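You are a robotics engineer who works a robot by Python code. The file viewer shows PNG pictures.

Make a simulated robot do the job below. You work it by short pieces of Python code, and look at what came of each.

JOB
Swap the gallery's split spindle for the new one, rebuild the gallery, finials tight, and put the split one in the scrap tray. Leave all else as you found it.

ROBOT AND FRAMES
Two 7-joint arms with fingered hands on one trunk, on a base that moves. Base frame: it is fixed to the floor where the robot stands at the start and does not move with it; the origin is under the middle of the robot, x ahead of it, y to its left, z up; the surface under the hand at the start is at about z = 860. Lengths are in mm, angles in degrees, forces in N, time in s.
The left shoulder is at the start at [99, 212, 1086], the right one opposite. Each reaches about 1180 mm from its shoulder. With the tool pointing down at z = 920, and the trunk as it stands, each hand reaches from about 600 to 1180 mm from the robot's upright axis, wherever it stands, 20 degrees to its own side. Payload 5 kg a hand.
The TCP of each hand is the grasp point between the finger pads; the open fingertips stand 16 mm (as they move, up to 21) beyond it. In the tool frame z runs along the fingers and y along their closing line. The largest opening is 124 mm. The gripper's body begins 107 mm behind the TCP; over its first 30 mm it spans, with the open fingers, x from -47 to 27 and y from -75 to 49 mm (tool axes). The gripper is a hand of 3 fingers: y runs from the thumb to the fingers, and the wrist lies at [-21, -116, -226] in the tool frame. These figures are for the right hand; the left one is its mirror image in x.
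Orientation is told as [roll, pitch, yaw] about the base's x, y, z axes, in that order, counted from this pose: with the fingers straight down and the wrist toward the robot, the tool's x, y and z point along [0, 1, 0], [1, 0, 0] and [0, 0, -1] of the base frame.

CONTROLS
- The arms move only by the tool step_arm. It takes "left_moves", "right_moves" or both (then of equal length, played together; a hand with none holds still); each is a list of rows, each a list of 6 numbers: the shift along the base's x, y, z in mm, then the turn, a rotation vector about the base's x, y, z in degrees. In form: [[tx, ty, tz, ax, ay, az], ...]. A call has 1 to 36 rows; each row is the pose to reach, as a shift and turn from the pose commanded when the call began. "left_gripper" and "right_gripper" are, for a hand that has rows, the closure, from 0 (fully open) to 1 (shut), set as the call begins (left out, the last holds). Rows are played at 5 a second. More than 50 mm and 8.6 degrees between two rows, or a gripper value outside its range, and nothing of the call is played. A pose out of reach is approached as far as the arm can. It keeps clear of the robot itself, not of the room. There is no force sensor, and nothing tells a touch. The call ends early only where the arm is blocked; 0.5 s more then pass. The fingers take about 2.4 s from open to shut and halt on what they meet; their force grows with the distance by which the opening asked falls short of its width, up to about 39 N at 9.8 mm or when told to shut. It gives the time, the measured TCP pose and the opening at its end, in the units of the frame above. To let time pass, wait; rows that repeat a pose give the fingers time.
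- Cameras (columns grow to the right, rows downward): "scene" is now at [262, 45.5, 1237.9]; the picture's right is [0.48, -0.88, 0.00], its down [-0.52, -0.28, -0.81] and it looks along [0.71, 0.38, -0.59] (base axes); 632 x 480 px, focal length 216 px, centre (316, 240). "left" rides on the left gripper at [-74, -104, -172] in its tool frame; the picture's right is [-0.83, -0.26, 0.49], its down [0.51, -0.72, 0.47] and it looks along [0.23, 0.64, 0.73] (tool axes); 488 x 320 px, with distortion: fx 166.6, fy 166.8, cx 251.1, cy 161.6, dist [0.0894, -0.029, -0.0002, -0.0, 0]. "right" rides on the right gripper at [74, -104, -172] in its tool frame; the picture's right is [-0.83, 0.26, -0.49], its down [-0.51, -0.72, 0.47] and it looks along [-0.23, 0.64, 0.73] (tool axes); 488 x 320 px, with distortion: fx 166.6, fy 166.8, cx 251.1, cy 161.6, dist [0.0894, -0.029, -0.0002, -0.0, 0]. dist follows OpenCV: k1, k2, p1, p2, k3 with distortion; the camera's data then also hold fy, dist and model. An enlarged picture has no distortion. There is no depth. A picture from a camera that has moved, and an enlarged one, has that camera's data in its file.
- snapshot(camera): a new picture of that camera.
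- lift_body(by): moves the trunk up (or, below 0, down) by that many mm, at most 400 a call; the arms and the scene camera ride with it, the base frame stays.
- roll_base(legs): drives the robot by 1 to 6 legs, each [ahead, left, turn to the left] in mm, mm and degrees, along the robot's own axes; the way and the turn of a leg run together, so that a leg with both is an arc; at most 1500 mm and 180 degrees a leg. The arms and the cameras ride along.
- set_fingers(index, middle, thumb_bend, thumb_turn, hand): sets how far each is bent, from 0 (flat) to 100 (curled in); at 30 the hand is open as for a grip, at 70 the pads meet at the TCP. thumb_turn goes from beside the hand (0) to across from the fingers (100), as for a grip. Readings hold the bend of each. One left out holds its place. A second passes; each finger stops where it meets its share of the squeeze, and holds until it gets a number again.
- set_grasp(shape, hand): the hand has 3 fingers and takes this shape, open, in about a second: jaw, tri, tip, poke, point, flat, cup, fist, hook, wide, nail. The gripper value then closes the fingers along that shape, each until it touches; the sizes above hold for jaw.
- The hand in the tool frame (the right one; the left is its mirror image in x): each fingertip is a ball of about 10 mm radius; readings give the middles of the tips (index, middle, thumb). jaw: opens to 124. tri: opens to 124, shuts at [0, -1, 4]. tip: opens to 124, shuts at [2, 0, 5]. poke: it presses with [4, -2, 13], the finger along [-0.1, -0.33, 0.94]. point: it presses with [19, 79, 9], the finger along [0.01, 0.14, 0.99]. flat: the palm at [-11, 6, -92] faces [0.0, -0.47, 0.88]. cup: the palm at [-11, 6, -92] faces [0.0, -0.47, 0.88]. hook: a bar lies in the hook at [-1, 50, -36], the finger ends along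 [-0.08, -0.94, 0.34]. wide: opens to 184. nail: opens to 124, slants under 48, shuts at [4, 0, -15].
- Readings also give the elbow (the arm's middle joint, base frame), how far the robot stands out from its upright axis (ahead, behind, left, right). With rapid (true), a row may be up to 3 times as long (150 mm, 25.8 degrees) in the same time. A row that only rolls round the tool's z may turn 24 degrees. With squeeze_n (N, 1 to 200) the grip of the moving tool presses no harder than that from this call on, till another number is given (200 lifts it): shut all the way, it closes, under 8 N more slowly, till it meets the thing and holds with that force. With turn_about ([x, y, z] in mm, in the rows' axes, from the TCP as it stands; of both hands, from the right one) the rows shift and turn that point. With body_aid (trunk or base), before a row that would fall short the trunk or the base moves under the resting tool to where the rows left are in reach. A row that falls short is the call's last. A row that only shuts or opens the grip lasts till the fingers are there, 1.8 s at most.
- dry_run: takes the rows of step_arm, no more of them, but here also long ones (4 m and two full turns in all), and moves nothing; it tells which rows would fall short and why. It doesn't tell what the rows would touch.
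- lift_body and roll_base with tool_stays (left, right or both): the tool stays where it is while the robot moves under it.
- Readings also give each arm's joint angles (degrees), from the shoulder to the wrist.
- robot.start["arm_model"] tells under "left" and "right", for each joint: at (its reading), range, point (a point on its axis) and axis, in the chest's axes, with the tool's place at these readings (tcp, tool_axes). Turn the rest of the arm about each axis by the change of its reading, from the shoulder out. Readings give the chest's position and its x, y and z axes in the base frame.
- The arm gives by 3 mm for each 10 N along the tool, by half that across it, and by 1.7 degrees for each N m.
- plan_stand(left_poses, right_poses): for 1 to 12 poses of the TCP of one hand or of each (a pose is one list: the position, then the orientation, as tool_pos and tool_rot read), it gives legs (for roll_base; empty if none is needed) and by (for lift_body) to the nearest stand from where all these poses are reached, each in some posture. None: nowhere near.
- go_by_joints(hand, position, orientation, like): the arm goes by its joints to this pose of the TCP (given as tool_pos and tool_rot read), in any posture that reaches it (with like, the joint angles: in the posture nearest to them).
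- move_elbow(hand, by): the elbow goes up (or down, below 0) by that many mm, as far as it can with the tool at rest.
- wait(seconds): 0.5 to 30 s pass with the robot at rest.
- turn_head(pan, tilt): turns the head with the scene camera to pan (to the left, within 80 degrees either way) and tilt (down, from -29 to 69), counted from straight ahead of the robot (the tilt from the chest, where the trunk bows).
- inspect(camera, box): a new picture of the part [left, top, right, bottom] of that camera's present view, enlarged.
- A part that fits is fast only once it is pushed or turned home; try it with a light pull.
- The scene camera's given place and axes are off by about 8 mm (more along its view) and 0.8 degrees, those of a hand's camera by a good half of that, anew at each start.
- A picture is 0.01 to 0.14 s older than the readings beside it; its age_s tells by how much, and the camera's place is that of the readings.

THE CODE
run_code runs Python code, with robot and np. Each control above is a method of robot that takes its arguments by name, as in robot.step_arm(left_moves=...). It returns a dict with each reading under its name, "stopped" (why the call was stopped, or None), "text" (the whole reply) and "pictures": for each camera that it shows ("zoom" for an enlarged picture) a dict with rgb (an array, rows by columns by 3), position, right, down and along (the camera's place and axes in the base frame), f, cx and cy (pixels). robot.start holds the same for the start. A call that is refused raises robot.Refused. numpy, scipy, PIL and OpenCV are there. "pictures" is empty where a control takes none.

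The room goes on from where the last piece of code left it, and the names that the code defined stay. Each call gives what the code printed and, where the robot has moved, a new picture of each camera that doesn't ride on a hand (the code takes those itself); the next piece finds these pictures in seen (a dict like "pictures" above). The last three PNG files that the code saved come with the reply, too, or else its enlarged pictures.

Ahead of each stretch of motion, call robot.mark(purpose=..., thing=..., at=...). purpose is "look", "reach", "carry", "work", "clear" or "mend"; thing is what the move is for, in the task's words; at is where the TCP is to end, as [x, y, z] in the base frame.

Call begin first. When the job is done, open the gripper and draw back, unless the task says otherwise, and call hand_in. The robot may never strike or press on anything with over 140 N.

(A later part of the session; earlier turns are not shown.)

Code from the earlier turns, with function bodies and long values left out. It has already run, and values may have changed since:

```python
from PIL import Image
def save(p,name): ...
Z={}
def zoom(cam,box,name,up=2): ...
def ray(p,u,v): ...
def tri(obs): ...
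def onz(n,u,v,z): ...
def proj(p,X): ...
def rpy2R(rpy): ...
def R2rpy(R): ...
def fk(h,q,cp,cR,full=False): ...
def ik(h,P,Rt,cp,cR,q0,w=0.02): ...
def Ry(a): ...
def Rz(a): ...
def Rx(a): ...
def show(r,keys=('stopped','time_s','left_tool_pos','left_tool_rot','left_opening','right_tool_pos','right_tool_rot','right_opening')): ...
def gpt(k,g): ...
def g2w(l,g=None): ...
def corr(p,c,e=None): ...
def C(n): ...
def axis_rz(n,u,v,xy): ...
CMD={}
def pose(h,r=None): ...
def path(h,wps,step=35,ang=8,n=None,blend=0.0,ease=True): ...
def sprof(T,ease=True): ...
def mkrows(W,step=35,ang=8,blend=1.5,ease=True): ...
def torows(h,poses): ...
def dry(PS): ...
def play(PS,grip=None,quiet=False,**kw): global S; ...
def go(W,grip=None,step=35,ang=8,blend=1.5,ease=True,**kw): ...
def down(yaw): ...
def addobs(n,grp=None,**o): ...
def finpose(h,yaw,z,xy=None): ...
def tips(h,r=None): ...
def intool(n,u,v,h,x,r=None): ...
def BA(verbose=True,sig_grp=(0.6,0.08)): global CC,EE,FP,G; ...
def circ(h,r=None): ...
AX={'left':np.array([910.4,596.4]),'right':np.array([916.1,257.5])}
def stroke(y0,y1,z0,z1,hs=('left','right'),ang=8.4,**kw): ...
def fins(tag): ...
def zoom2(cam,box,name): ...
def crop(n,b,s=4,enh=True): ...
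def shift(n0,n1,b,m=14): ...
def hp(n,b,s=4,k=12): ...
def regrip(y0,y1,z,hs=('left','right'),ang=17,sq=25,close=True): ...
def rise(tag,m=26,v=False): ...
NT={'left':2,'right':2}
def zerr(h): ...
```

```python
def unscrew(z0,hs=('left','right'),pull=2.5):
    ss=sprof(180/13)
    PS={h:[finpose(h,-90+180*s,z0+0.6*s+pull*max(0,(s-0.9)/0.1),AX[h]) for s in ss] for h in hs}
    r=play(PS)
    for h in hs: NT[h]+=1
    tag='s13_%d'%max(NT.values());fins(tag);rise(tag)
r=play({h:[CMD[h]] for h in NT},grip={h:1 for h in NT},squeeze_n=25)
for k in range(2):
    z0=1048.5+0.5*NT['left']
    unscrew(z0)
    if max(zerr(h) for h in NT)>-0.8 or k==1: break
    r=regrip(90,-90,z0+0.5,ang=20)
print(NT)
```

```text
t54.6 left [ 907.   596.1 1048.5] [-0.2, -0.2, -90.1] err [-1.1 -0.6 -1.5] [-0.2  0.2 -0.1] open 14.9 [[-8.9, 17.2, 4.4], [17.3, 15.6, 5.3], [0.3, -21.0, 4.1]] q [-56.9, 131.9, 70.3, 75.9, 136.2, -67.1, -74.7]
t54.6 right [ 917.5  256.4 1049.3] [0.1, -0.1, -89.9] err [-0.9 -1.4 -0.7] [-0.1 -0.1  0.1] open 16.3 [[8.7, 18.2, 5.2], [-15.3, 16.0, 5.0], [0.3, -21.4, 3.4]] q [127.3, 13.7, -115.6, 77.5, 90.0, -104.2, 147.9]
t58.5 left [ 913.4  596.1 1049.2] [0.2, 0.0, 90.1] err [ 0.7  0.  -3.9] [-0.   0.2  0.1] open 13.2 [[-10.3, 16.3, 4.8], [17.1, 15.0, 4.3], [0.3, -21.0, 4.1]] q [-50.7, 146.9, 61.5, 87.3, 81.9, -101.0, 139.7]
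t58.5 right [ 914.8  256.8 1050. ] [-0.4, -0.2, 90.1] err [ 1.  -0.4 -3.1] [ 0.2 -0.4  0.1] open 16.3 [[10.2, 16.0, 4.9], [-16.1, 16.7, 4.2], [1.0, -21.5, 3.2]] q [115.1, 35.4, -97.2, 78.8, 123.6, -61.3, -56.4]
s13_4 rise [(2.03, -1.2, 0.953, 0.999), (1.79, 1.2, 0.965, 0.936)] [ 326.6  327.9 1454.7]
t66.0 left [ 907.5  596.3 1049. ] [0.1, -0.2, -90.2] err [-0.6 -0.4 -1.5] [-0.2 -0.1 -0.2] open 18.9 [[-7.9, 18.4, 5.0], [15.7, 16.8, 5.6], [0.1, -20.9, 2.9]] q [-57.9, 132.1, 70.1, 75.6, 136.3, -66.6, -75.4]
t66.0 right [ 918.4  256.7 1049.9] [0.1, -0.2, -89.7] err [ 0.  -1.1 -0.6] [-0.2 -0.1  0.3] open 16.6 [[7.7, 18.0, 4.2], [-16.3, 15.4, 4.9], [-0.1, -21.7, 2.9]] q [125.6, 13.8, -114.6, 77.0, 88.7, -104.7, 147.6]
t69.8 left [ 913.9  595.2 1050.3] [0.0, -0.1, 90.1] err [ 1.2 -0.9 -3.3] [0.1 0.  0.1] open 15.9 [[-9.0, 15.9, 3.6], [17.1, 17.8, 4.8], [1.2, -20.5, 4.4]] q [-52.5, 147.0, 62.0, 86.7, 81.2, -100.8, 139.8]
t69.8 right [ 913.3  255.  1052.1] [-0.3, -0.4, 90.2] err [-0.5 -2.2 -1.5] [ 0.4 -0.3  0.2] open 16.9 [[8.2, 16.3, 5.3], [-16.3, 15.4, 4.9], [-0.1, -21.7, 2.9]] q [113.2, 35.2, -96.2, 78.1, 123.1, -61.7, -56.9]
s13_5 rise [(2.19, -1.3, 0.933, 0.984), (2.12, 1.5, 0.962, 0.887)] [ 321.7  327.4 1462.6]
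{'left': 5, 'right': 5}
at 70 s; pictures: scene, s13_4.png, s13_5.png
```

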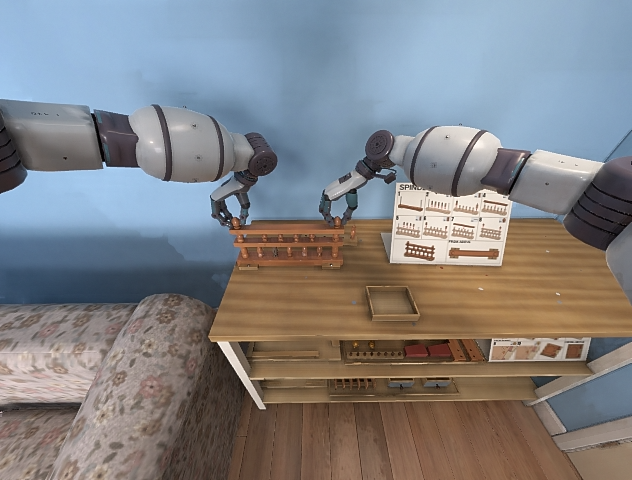

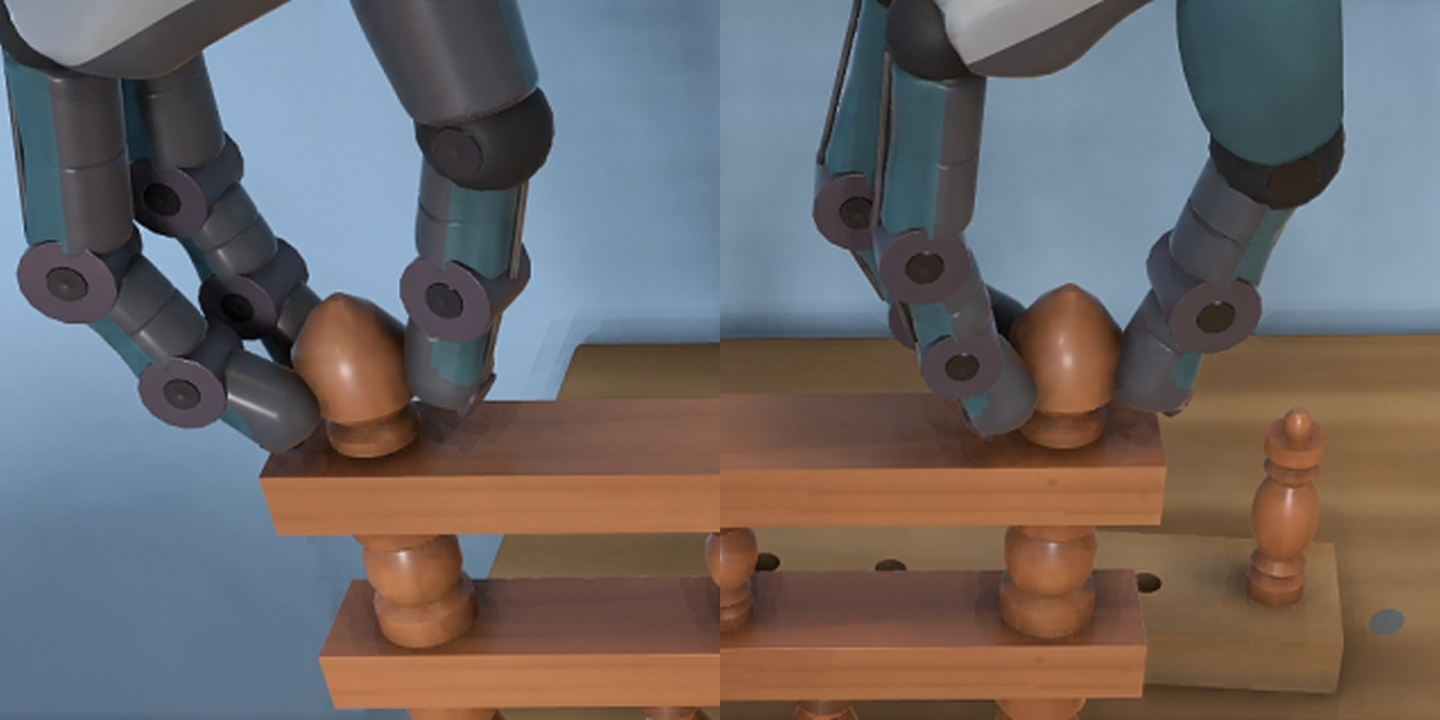

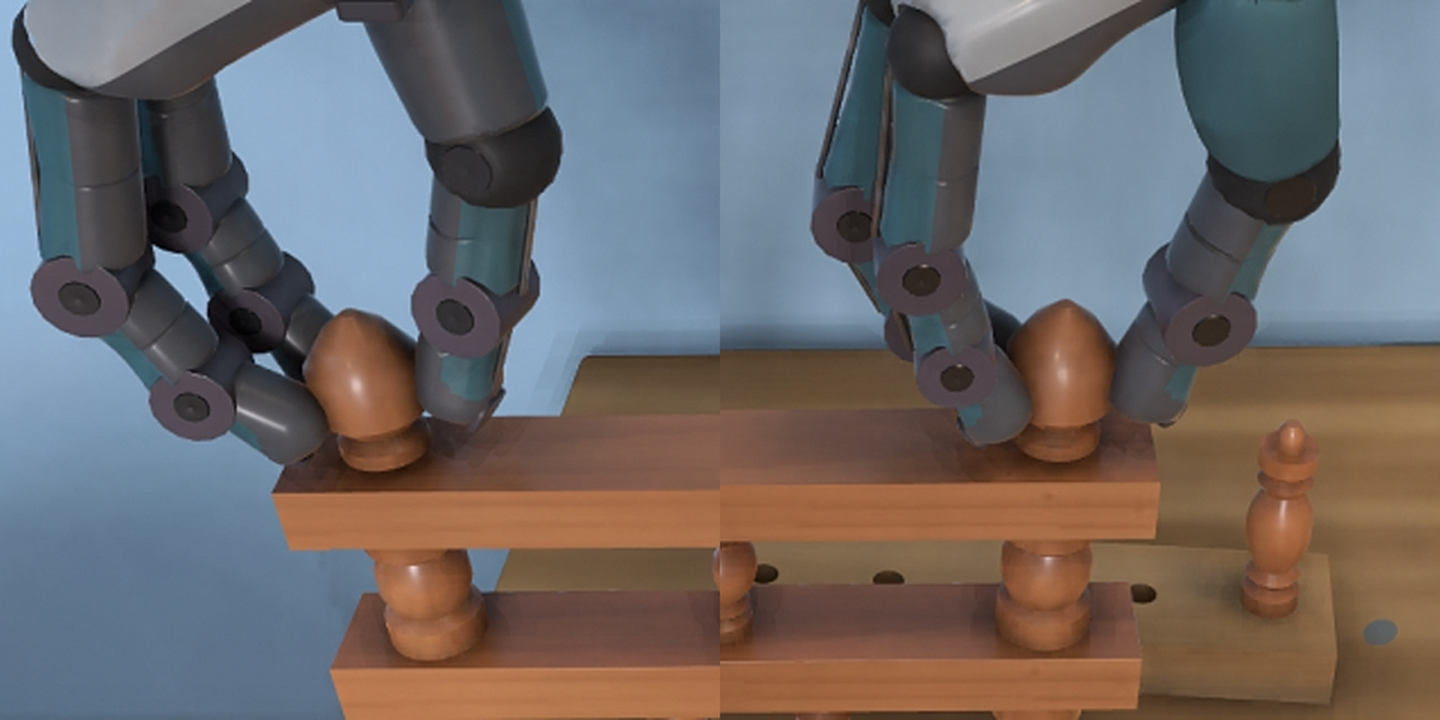

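```python
def rise(tag,m=45):
    out=[]
    for s,tb,rb,ck in(('L',(277,172,303,192),(225,302,290,350),'topLft'),('R',(298,166,324,186),(345,300,390,345),'topRft')):
        a=shift('s5a'+s,tag+s,tb,m);b=shift('s5a'+s,tag+s,rb,m)
        T=gpt('fin'+s,G);K=gpt(ck,G)-[0,0,8];q0,q1=C('s5a'+s),C(tag+s)
        pred=(proj(q1,T)-proj(q0,T))-(proj(q1,K)-proj(q0,K));k=proj(q1,T+[0,0,1])-proj(q1,T)
        d=a[0]-b[0]-pred;out.append((round(float(d[1]/k[1]),2),round(float(d[0]),1),a[1],b[1]))
    print(tag,'rise',out,Z[tag+'L']['position']);return [o[0] for o in out]
for k in range(3):
    z0=1048.5+0.5*NT['left']
    r=regrip(90,-90,z0,ang=20)
    unscrew(z0)
    rs=rise('s13_%d'%NT['left'])
    if max(zerr(h) for h in NT)>-1.0 or max(rs)>0.5*NT['left']+0.8: break
print(NT)
```

```text
t77.5 left [ 907.9  596.8 1050.2] [0.0, -0.2, -90.0] err [-0.2  0.1 -0.8] [-0.2 -0.  -0. ] open 19.4 [[-9.0, 19.3, 3.9], [16.2, 16.5, 5.1], [0.3, -19.9, 2.6]] q [-58.8, 132.3, 70.7, 75.2, 135.8, -66.8, -74.9]
t77.5 right [ 917.9  257.9 1050. ] [-0.1, -0.1, -90.0] err [-0.5  0.1 -1. ] [-0.1  0.1 -0. ] open 18.2 [[9.3, 20.4, 4.4], [-15.4, 17.4, 4.3], [0.5, -19.8, 3.5]] q [124.6, 13.9, -113.8, 76.8, 88.2, -105.2, 147.7]
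t81.4 left [ 912.1  594.  1051.1] [0.1, 0.1, 90.1] err [-0.6 -2.1 -3. ] [-0.1  0.1  0.1] open 18.7 [[-9.0, 19.3, 3.9], [15.4, 17.5, 4.8], [0.1, -18.5, 3.2]] q [-52.9, 146.8, 62.8, 86.8, 81.0, -101.2, 139.7]
t81.4 right [ 913.8  254.4 1052.8] [-0.1, -0.2, 90.0] err [-0.  -2.8 -1.3] [ 0.2 -0.1 -0. ] open 18.2 [[9.3, 17.9, 4.0], [-15.4, 17.4, 4.3], [1.4, -19.8, 3.3]] q [113.4, 35.2, -96.2, 78.0, 123.1, -61.9, -56.6]
s13_6 rise [(3.23, -2.3, 0.96, 0.997), (2.77, 1.5, 0.967, 0.888)] [ 321.9  327.5 1462.8]
s13_6 rise [(3.23, -2.3, 0.96, 0.997), (2.77, 1.5, 0.967, 0.888)] [ 321.9  327.5 1462.8]
t89.8 left [ 907.5  598.  1051.5] [0.2, 0.2, -90.0] err [-0.6  1.3  0. ] [ 0.2 -0.2 -0. ] open 20.4 [[-9.1, 18.5, 3.4], [16.5, 19.1, 5.2], [-0.3, -20.6, 2.9]] q [-57.0, 131.8, 69.9, 76.2, 135.9, -66.6, -74.7]
t89.8 right [ 917.5  257.2 1050.9] [-0.1, 0.0, -89.9] err [-0.9 -0.6 -0.6] [-0.   0.1  0.1] open 19.7 [[9.0, 19.3, 5.2], [-14.9, 15.6, 5.2], [0.9, -21.3, 3.2]] q [125.9, 14.1, -113.9, 77.4, 88.7, -105.2, 147.7]
t93.7 left [ 914.6  595.1 1050.1] [0.0, 0.1, 90.1] err [ 1.9 -1.  -4.5] [-0.1 -0.   0.1] open 18.2 [[-7.6, 16.5, 3.4], [16.9, 18.3, 4.0], [-0.3, -20.6, 2.9]] q [-50.7, 146.9, 61.4, 87.3, 82.0, -100.8, 139.9]
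t93.7 right [ 915.7  254.6 1052.6] [-0.1, -0.2, 90.2] err [ 1.9 -2.6 -2. ] [ 0.2 -0.1  0.2] open 18.7 [[9.0, 17.6, 4.4], [-16.7, 15.4, 4.9], [-0.4, -19.8, 2.5]] q [114.6, 35.4, -96.1, 78.5, 123.1, -62.3, -56.2]
s13_7 rise [(3.94, -2.9, 0.958, 0.999), (3.5, 1.5, 0.963, 0.915)] [ 326.8  327.  1455.2]
s13_7 rise [(3.94, -2.9, 0.958, 0.999), (3.5, 1.5, 0.963, 0.915)] [ 326.8  327.  1455.2]
t102.2 left [ 906.2  596.1 1051. ] [-0.1, -0.1, -90.0] err [-1.9 -0.6 -1. ] [-0.1  0.1 -0. ] open 18.3 [[-7.4, 16.0, 5.4], [15.2, 18.0, 4.9], [0.7, -20.5, 4.0]] q [-56.9, 132.1, 69.5, 76.0, 136.6, -66.6, -74.8]
t102.2 right [ 916.9  258.  1051.5] [-0.1, 0.0, -89.8] err [-1.5  0.2 -0.5] [-0.   0.1  0.2] open 17.1 [[8.7, 19.0, 5.2], [-15.5, 14.5, 5.5], [0.7, -19.8, 2.5]] q [126.3, 13.9, -114.6, 77.3, 89.4, -104.7, 147.6]
t106.0 left [ 912.9  595.7 1053.8] [-0.4, -0.1, 90.1] err [ 0.2 -0.4 -1.3] [ 0.1 -0.4  0.1] open 16.7 [[-9.7, 16.0, 5.0], [16.3, 18.1, 5.1], [-1.8, -20.8, 2.3]] q [-51.1, 146.7, 62.2, 87.4, 81.3, -101.2, 140.0]
t106.0 right [ 915.3  255.9 1055. ] [-0.4, -0.2, 90.2] err [ 1.5 -1.3 -0.1] [ 0.2 -0.4  0.2] open 16.6 [[8.4, 19.6, 3.9], [-16.0, 15.3, 4.3], [0.7, -19.8, 2.5]] q [114.8, 35.3, -96.5, 78.2, 123.5, -62.1, -56.6]
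s13_8 rise [(4.38, -1.1, 0.836, 0.998), (4.06, 1.4, 0.959, 0.928)] [ 325.6  327.3 1456.6]
s13_8 rise [(4.38, -1.1, 0.836, 0.998), (4.06, 1.4, 0.959, 0.928)] [ 325.6  327.3 1456.6]
{'left': 8, 'right': 8}
at 106 s; pictures: scene, s13_6.png, s13_7.png, s13_8.png
```

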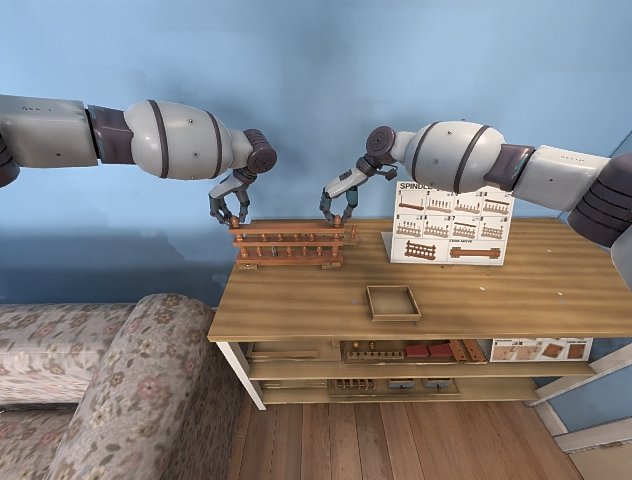

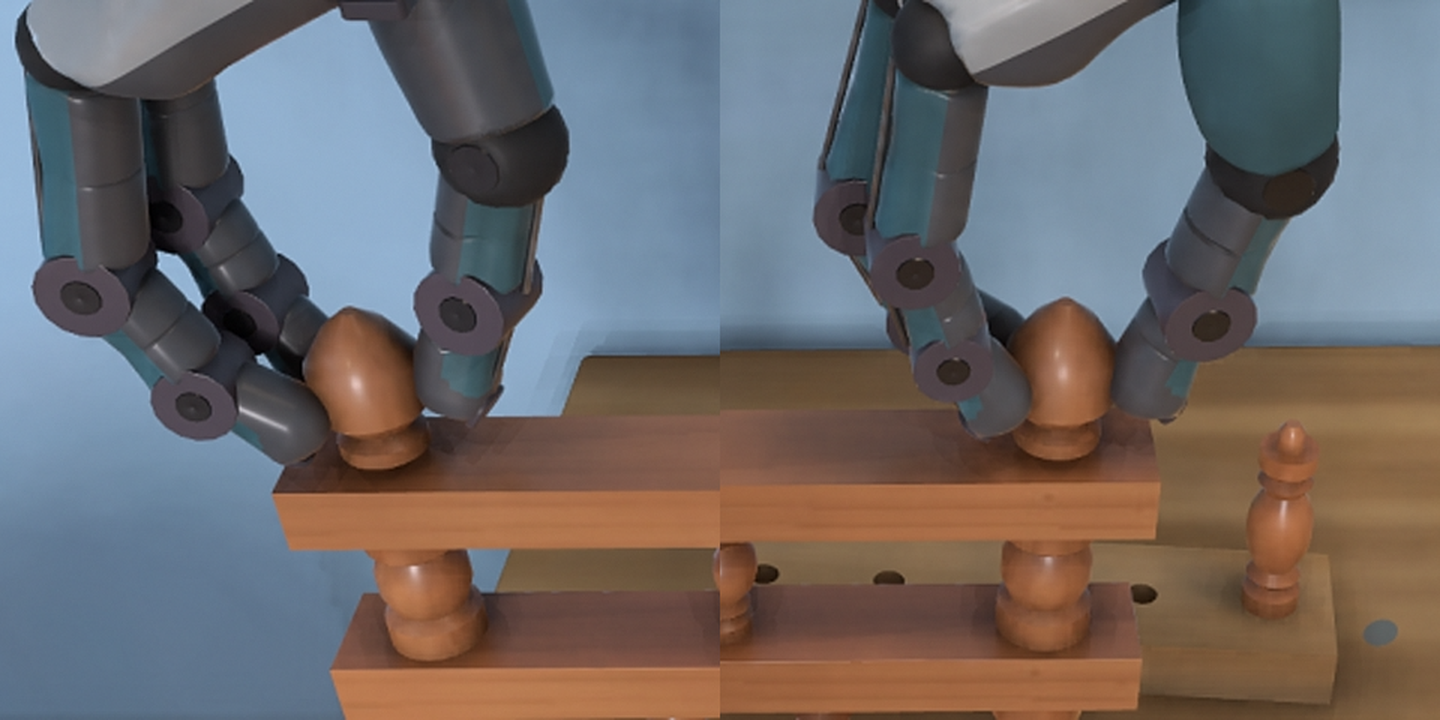

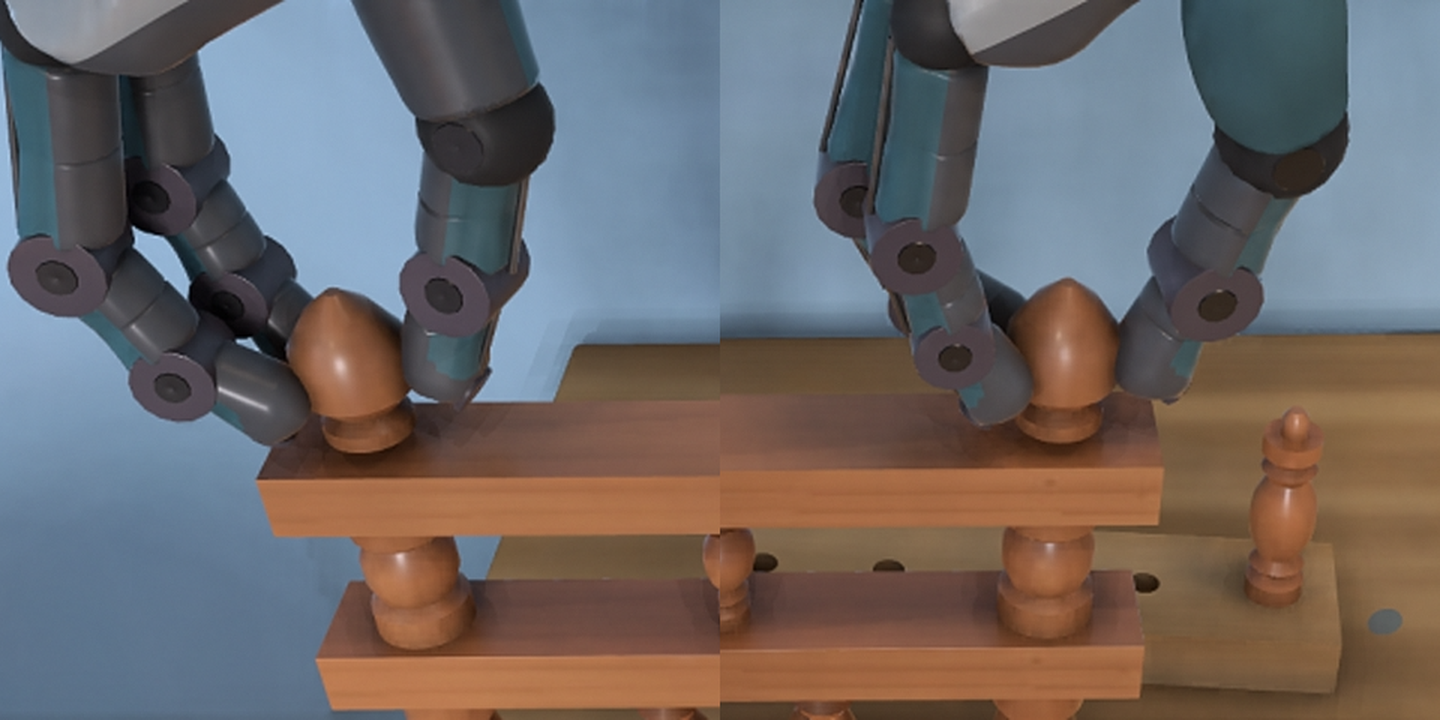

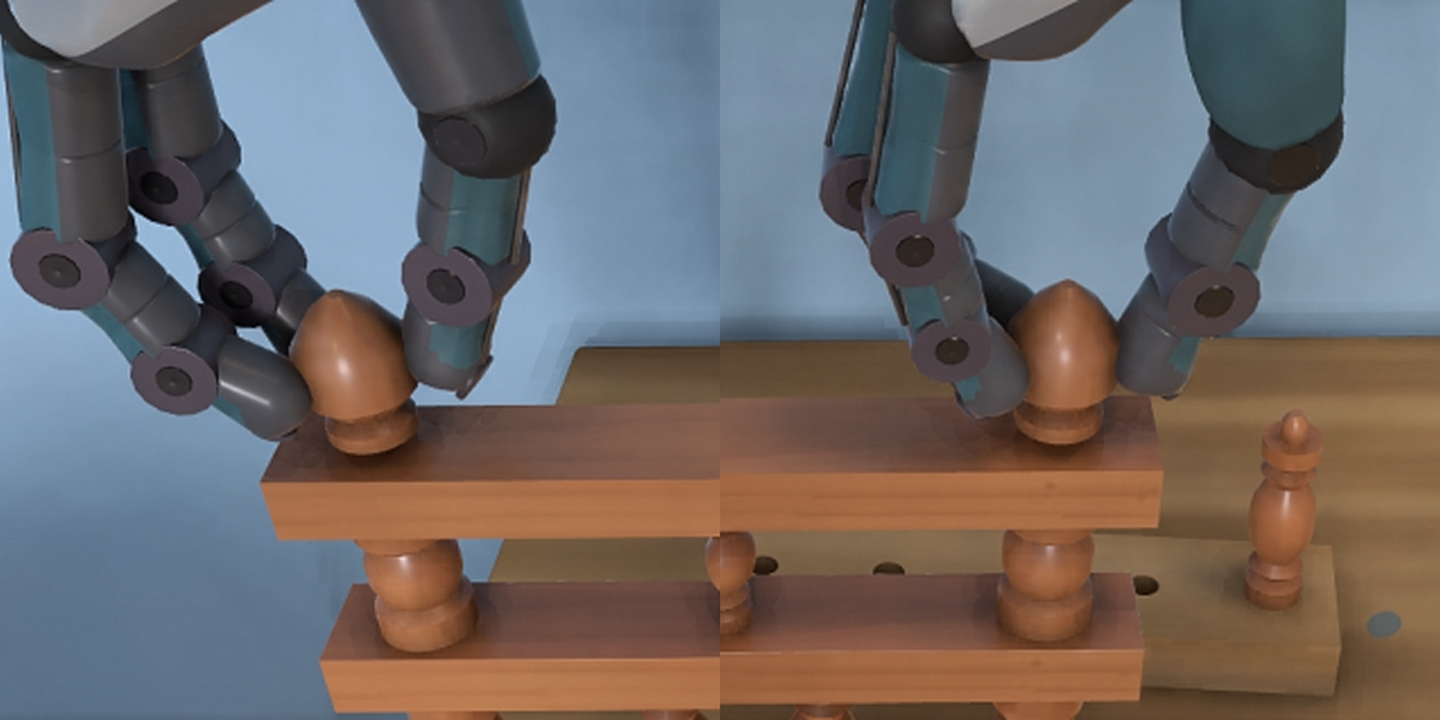

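```python
def unscrew(z0,hs=('left','right'),pull=2.5):
    ss=sprof(180/14)
    PS={h:[finpose(h,-90+180*s,z0+0.6*s+pull*max(0,(s-0.9)/0.1),AX[h]) for s in ss] for h in hs}
    r=play(PS)
    for h in hs: NT[h]+=1
    tag='s13_%d'%max(NT.values());fins(tag);return rise(tag)
prev=[4.38,4.06]
for k in range(3):
    z0=1048+0.5*NT['left']
    r=regrip(90,-90,z0,ang=20)
    rs=unscrew(z0)
    d=np.array(rs)-prev;prev=rs
    if d.max()>1.2 or d.min()<0.0: break
print(NT)
```

```text
t114.3 left [ 907.9  597.3 1051. ] [0.1, -0.2, -90.1] err [-0.2  0.6 -1. ] [-0.2 -0.1 -0.1] open 19.4 [[-9.0, 17.6, 4.6], [16.5, 17.1, 4.9], [-0.1, -20.8, 2.8]] q [-58.2, 131.9, 70.9, 75.7, 135.7, -66.9, -74.7]
t114.3 right [ 918.4  256.9 1051.8] [-0.1, 0.1, -89.9] err [ 0.  -0.9 -0.2] [0.1 0.1 0.1] open 18.4 [[8.6, 18.9, 4.9], [-15.8, 17.7, 4.2], [-0.1, -20.2, 2.4]] q [125.6, 13.9, -114.2, 77.0, 88.9, -104.9, 147.5]
t118.2 left [ 909.   597.6 1054.9] [0.0, 0.1, 90.0] err [-3.7  1.5 -0.2] [-0.1  0.   0. ] open 0.2 [[-9.5, 7.0, 5.2], [15.9, 4.5, 3.5], [0.5, -5.6, 3.0]] q [-52.0, 146.7, 62.5, 87.0, 81.2, -101.4, 139.4]
t118.2 right [ 911.2  261.8 1064.6] [-0.5, -0.4, 90.2] err [-2.6  4.6  9.5] [ 0.4 -0.5  0.2] open 7.1 [[8.9, 10.8, 3.9], [-15.7, 12.5, 3.9], [13.9, -2.1, -1.5]] q [113.4, 35.3, -94.3, 78.7, 121.9, -62.8, -55.4]
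s13_9 rise [(-0.23, -55.7, 0.809, 0.997), (-4.09, 1.4, 0.641, 0.934)] [ 320.1  329.6 1459.8]
{'left': 9, 'right': 9}
at 119 s; pictures: scene, s13_9.png
```

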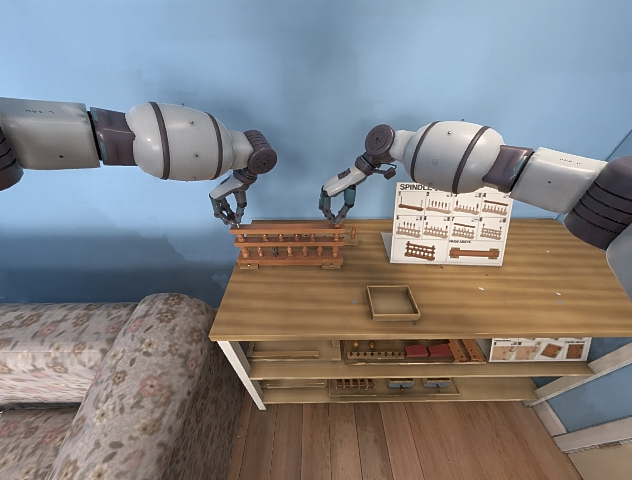

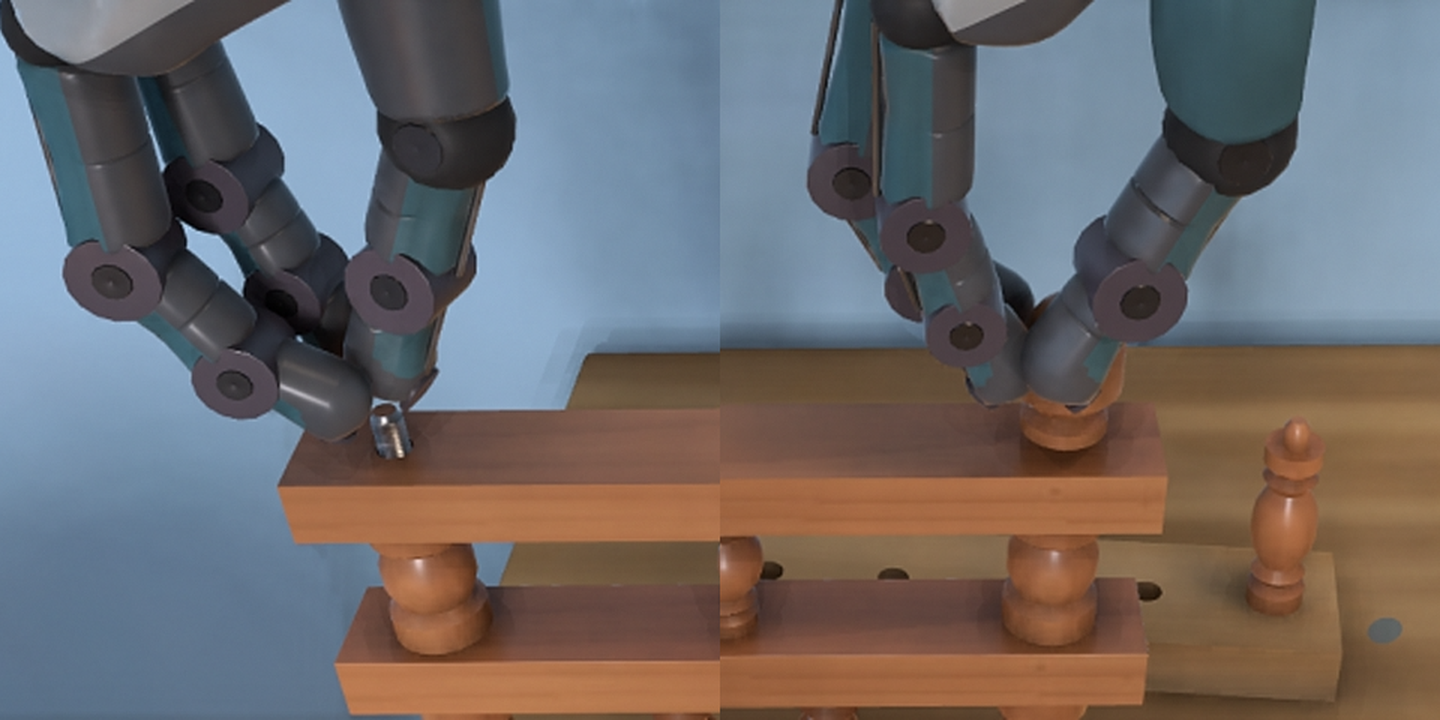

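```python
pl=robot.snapshot(camera='left')['pictures']['left'];pr=robot.snapshot(camera='right')['pictures']['right']
Image.fromarray(np.vstack([pl['rgb'],pr['rgb']])).resize((976,1280),Image.LANCZOS).save('a.png')
zoom('scene',[150,190,450,400],'m1')
zoom('scene',[0,240,316,480],'m2')
```

```text
m1 (480, 632, 3) {'position': array([ 319.5,  329.9, 1459.8]), 'right': array([-0., -1.,  0.]), 'down': array([-0.64,  0.  , -0.77]), 'along': array([ 0.77, -0.  , -0.64]), 'f': np.float64(456.0), 'cx': np.float64(349.7), 'cy': np.float64(124.1), 'age_s': np.float64(0.028), 'up': np.int64(2)}
m2 (480, 632, 3) {'position': array([ 319.5,  329.9, 1459.8]), 'right': array([-0., -1.,  0.]), 'down': array([-0.64,  0.  , -0.77]), 'along': array([ 0.77, -0.  , -0.64]), 'f': np.float64(432.9), 'cx': np.float64(632.0), 'cy': np.float64(0.0), 'age_s': np.float64(0.028), 'up': np.int64(2)}
at 119 s; pictures: a.png, m1.png, m2.png
```

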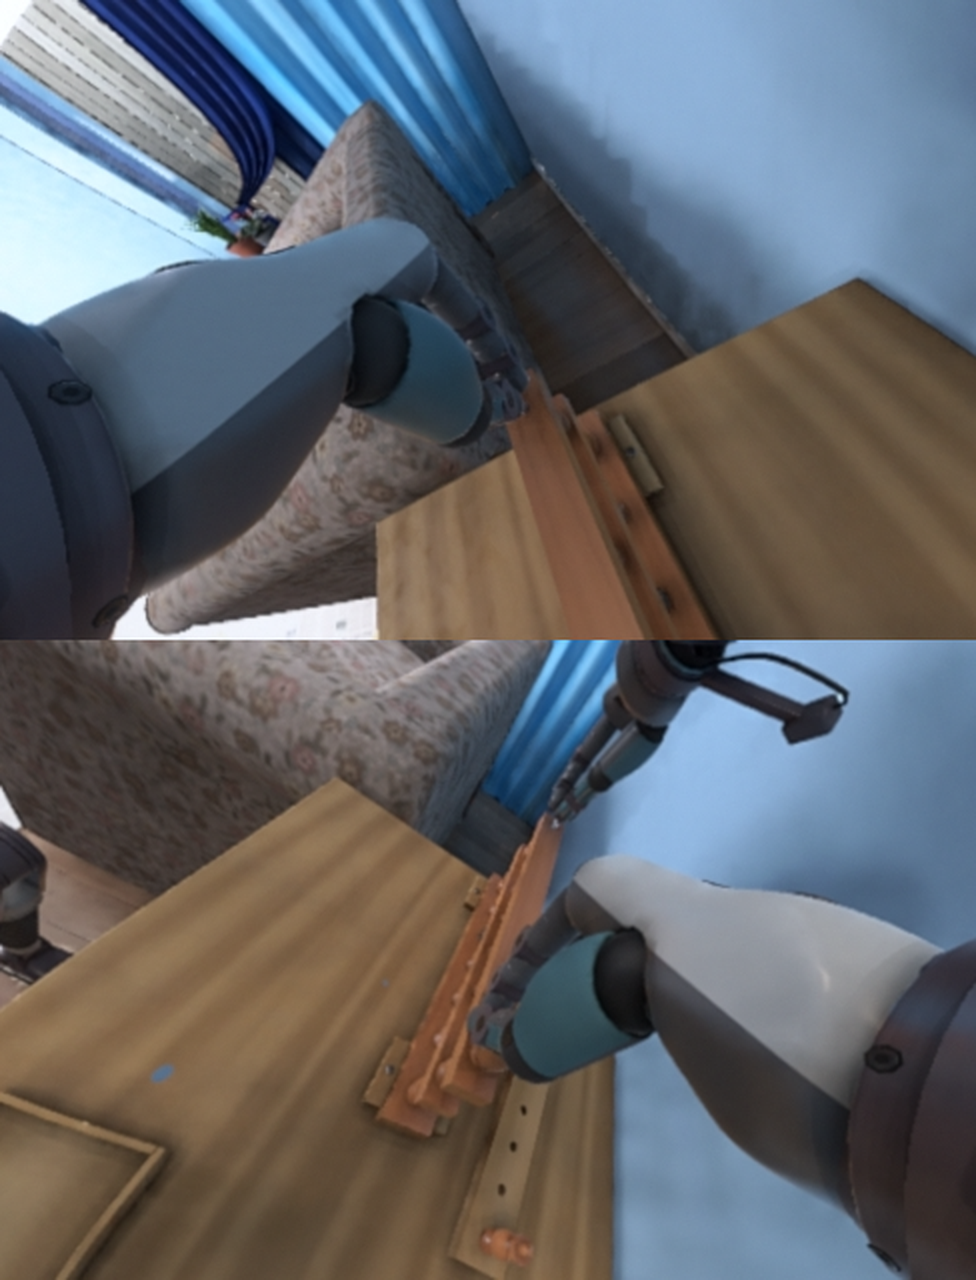

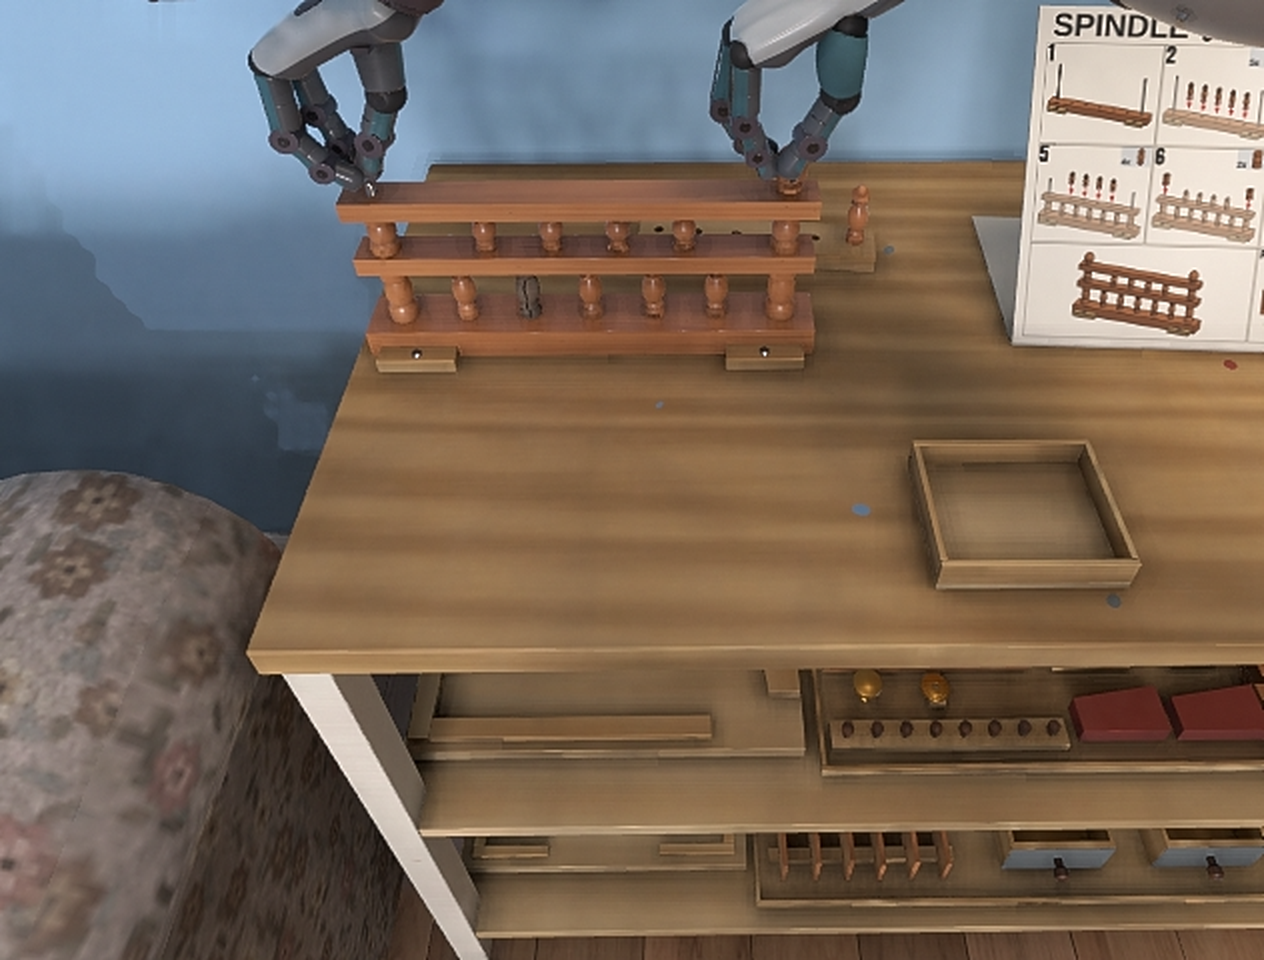

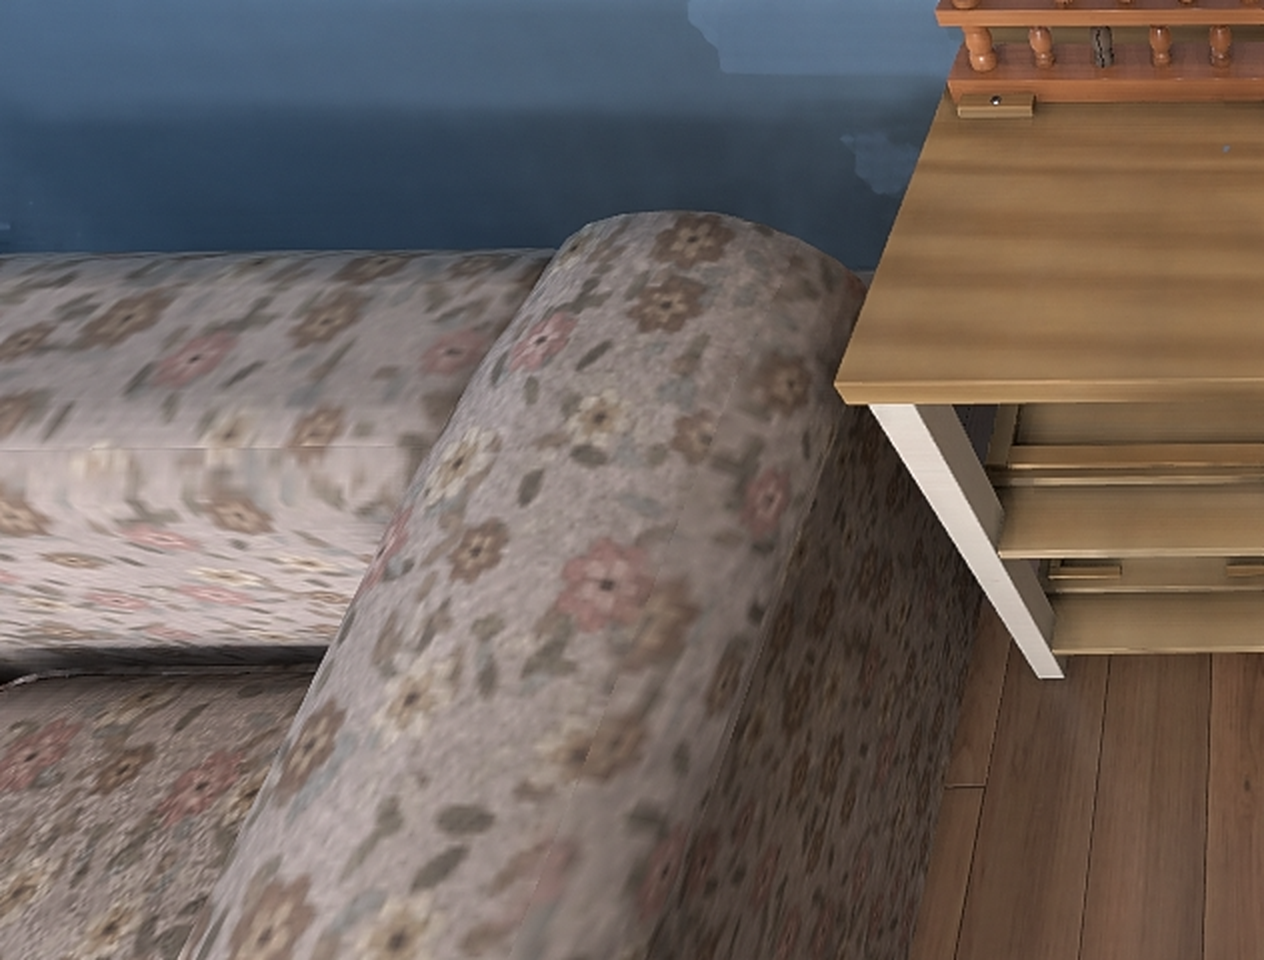

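```python
zoom('left',[200,70,380,230],'m3')
zoom('scene',[200,380,640-8,480],'m4')
zoom('right',[0,0,290,190],'m5')
```

```text
m3 (321, 488, 3) {'position': array([ 984.2,  493.8, 1226.5]), 'right': array([ 0.83, -0.26, -0.49]), 'down': array([-0.51, -0.72, -0.47]), 'along': array([-0.23,  0.64, -0.73]), 'f': np.float64(342.5), 'cx': np.float64(168.7), 'cy': np.float64(182.9), 'age_s': np.float64(0.032), 'up': np.int64(2)}
m4 (480, 632, 3) {'position': array([ 319.5,  329.9, 1459.8]), 'right': array([-0., -1.,  0.]), 'down': array([-0.64,  0.  , -0.77]), 'along': array([ 0.77, -0.  , -0.64]), 'f': np.float64(316.6), 'cx': np.float64(169.7), 'cy': np.float64(128.9), 'age_s': np.float64(0.028), 'up': np.int64(2)}
m5 (321, 488, 3) {'position': array([ 835.1,  158.1, 1234.4]), 'right': array([0.82, 0.26, 0.5 ]), 'down': array([ 0.51, -0.72, -0.47]), 'along': array([ 0.24,  0.65, -0.73]), 'f': np.float64(271.0), 'cx': np.float64(425.1), 'cy': np.float64(274.1), 'age_s': np.float64(0.029), 'up': np.int64(2)}
at 119 s; pictures: m3.png, m4.png, m5.png
```

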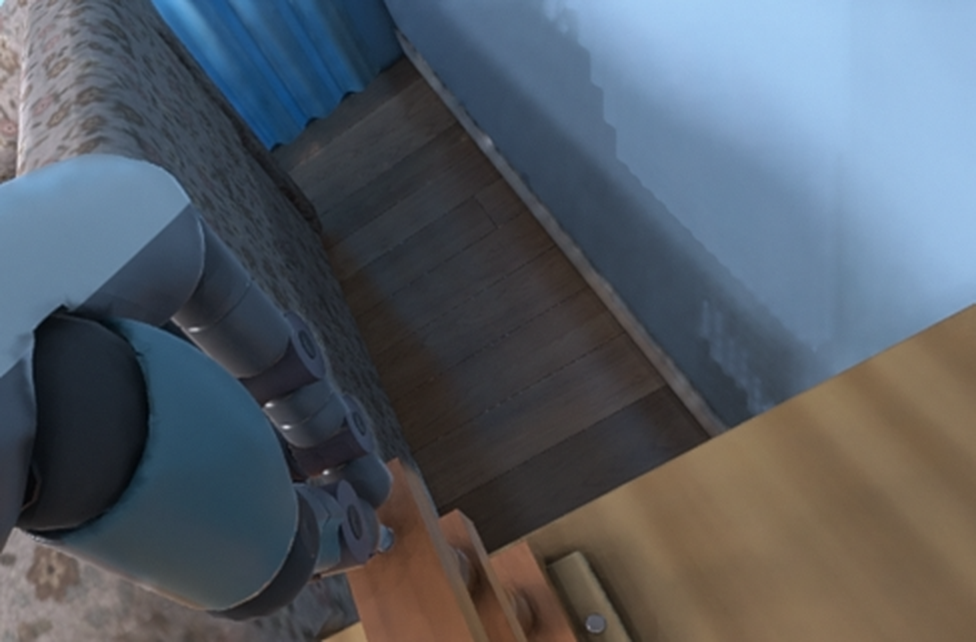

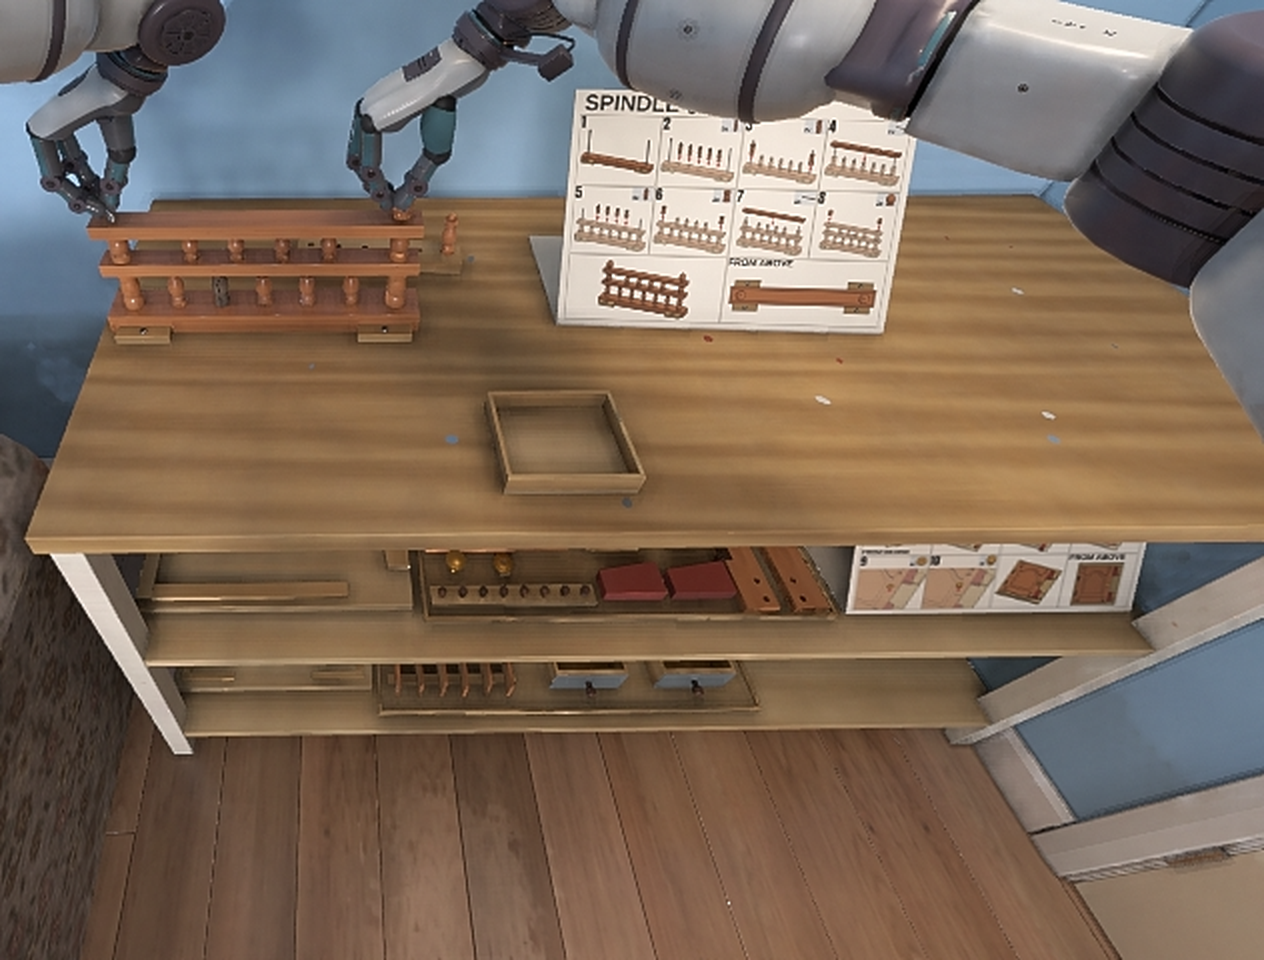

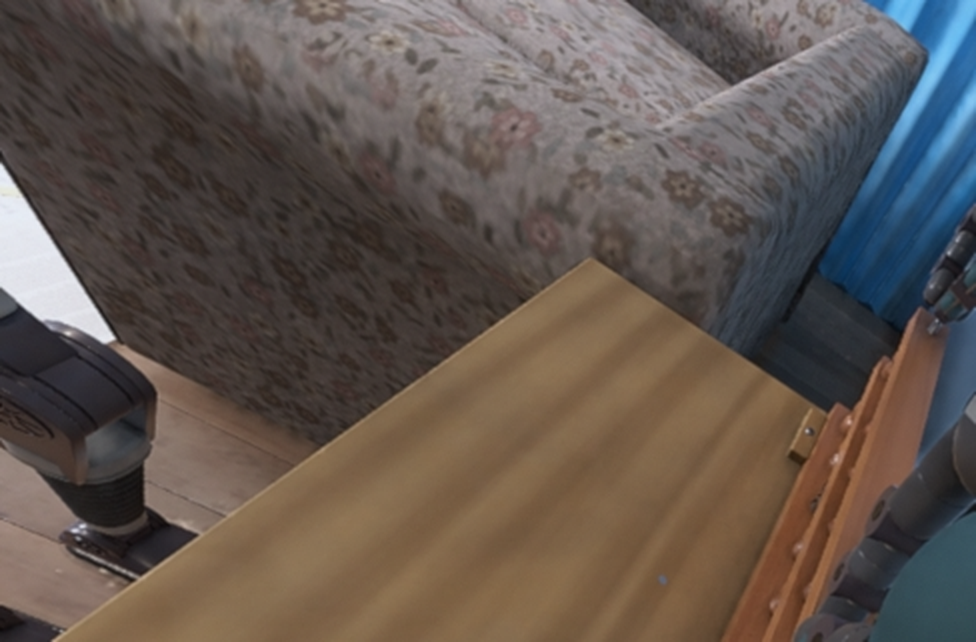

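```python
robot.mark(purpose='mend',thing='free the hands from the finial and the rod',at=[913,257,1090])
cl,cr=CMD['left'],CMD['right']
r=play({'left':[(cl[0]+[0,0,dz],cl[1]) for dz in(4,10,16)],'right':[(cr[0]+[-1,2,dz],cr[1]) for dz in(4,8,11)]})
fins('s14a')
r=play({'left':[(cl[0]+[0,0,dz],cl[1]) for dz in(22,30,38,44)],'right':[(cr[0]+[-1,2,dz],cr[1]) for dz in(14,20,28,34)]},grip=dict(left=0.55,right=0.55))
fins('s14');rise('s14')
```

```text
t120.6 left [ 912.9  596.3 1069.8] [-0.1, 0.2, 90.0] err [ 0.2  0.2 -1.3] [-0.2 -0.1  0. ] open 0.2 [[-8.4, 5.8, 5.1], [16.8, 2.7, 3.9], [1.5, -4.9, 3.6]] q [-50.8, 146.7, 62.6, 86.9, 81.9, -102.0, 138.9]
t120.6 right [ 908.8  261.3 1068.1] [-0.2, -0.2, 90.3] err [-4.   2.1  2. ] [ 0.2 -0.2  0.3] open 7.1 [[7.8, 10.8, 4.2], [-14.9, 12.8, 5.1], [11.9, -5.0, 0.5]] q [113.7, 35.4, -94.0, 79.0, 121.7, -63.4, -54.7]
t123.9 left [ 912.3  594.3 1099.9] [0.0, 0.1, 90.0] err [-0.4 -1.8  0.8] [-0.1  0.   0. ] open 53.9 [[-9.1, 37.4, 4.7], [17.1, 38.1, 5.7], [0.4, -39.5, 4.3]] q [-48.6, 146.7, 62.9, 87.1, 83.2, -103.5, 138.0]
t123.9 right [ 911.9  258.6 1090.9] [-0.2, 0.0, 90.0] err [-0.9 -0.6  1.8] [-0.  -0.2  0. ] open 54.6 [[8.8, 36.9, 5.2], [-16.0, 38.2, 5.5], [-0.2, -39.2, 3.6]] q [114.8, 35.4, -92.9, 78.6, 121.7, -65.2, -53.7]
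s14 rise [(10.84, -52.6, 0.321, 0.997), (4.57, 2.5, 0.923, 0.921)] [ 322.8  328.1 1459.3]
at 124 s; pictures: scene, s14a.png, s14.png
```

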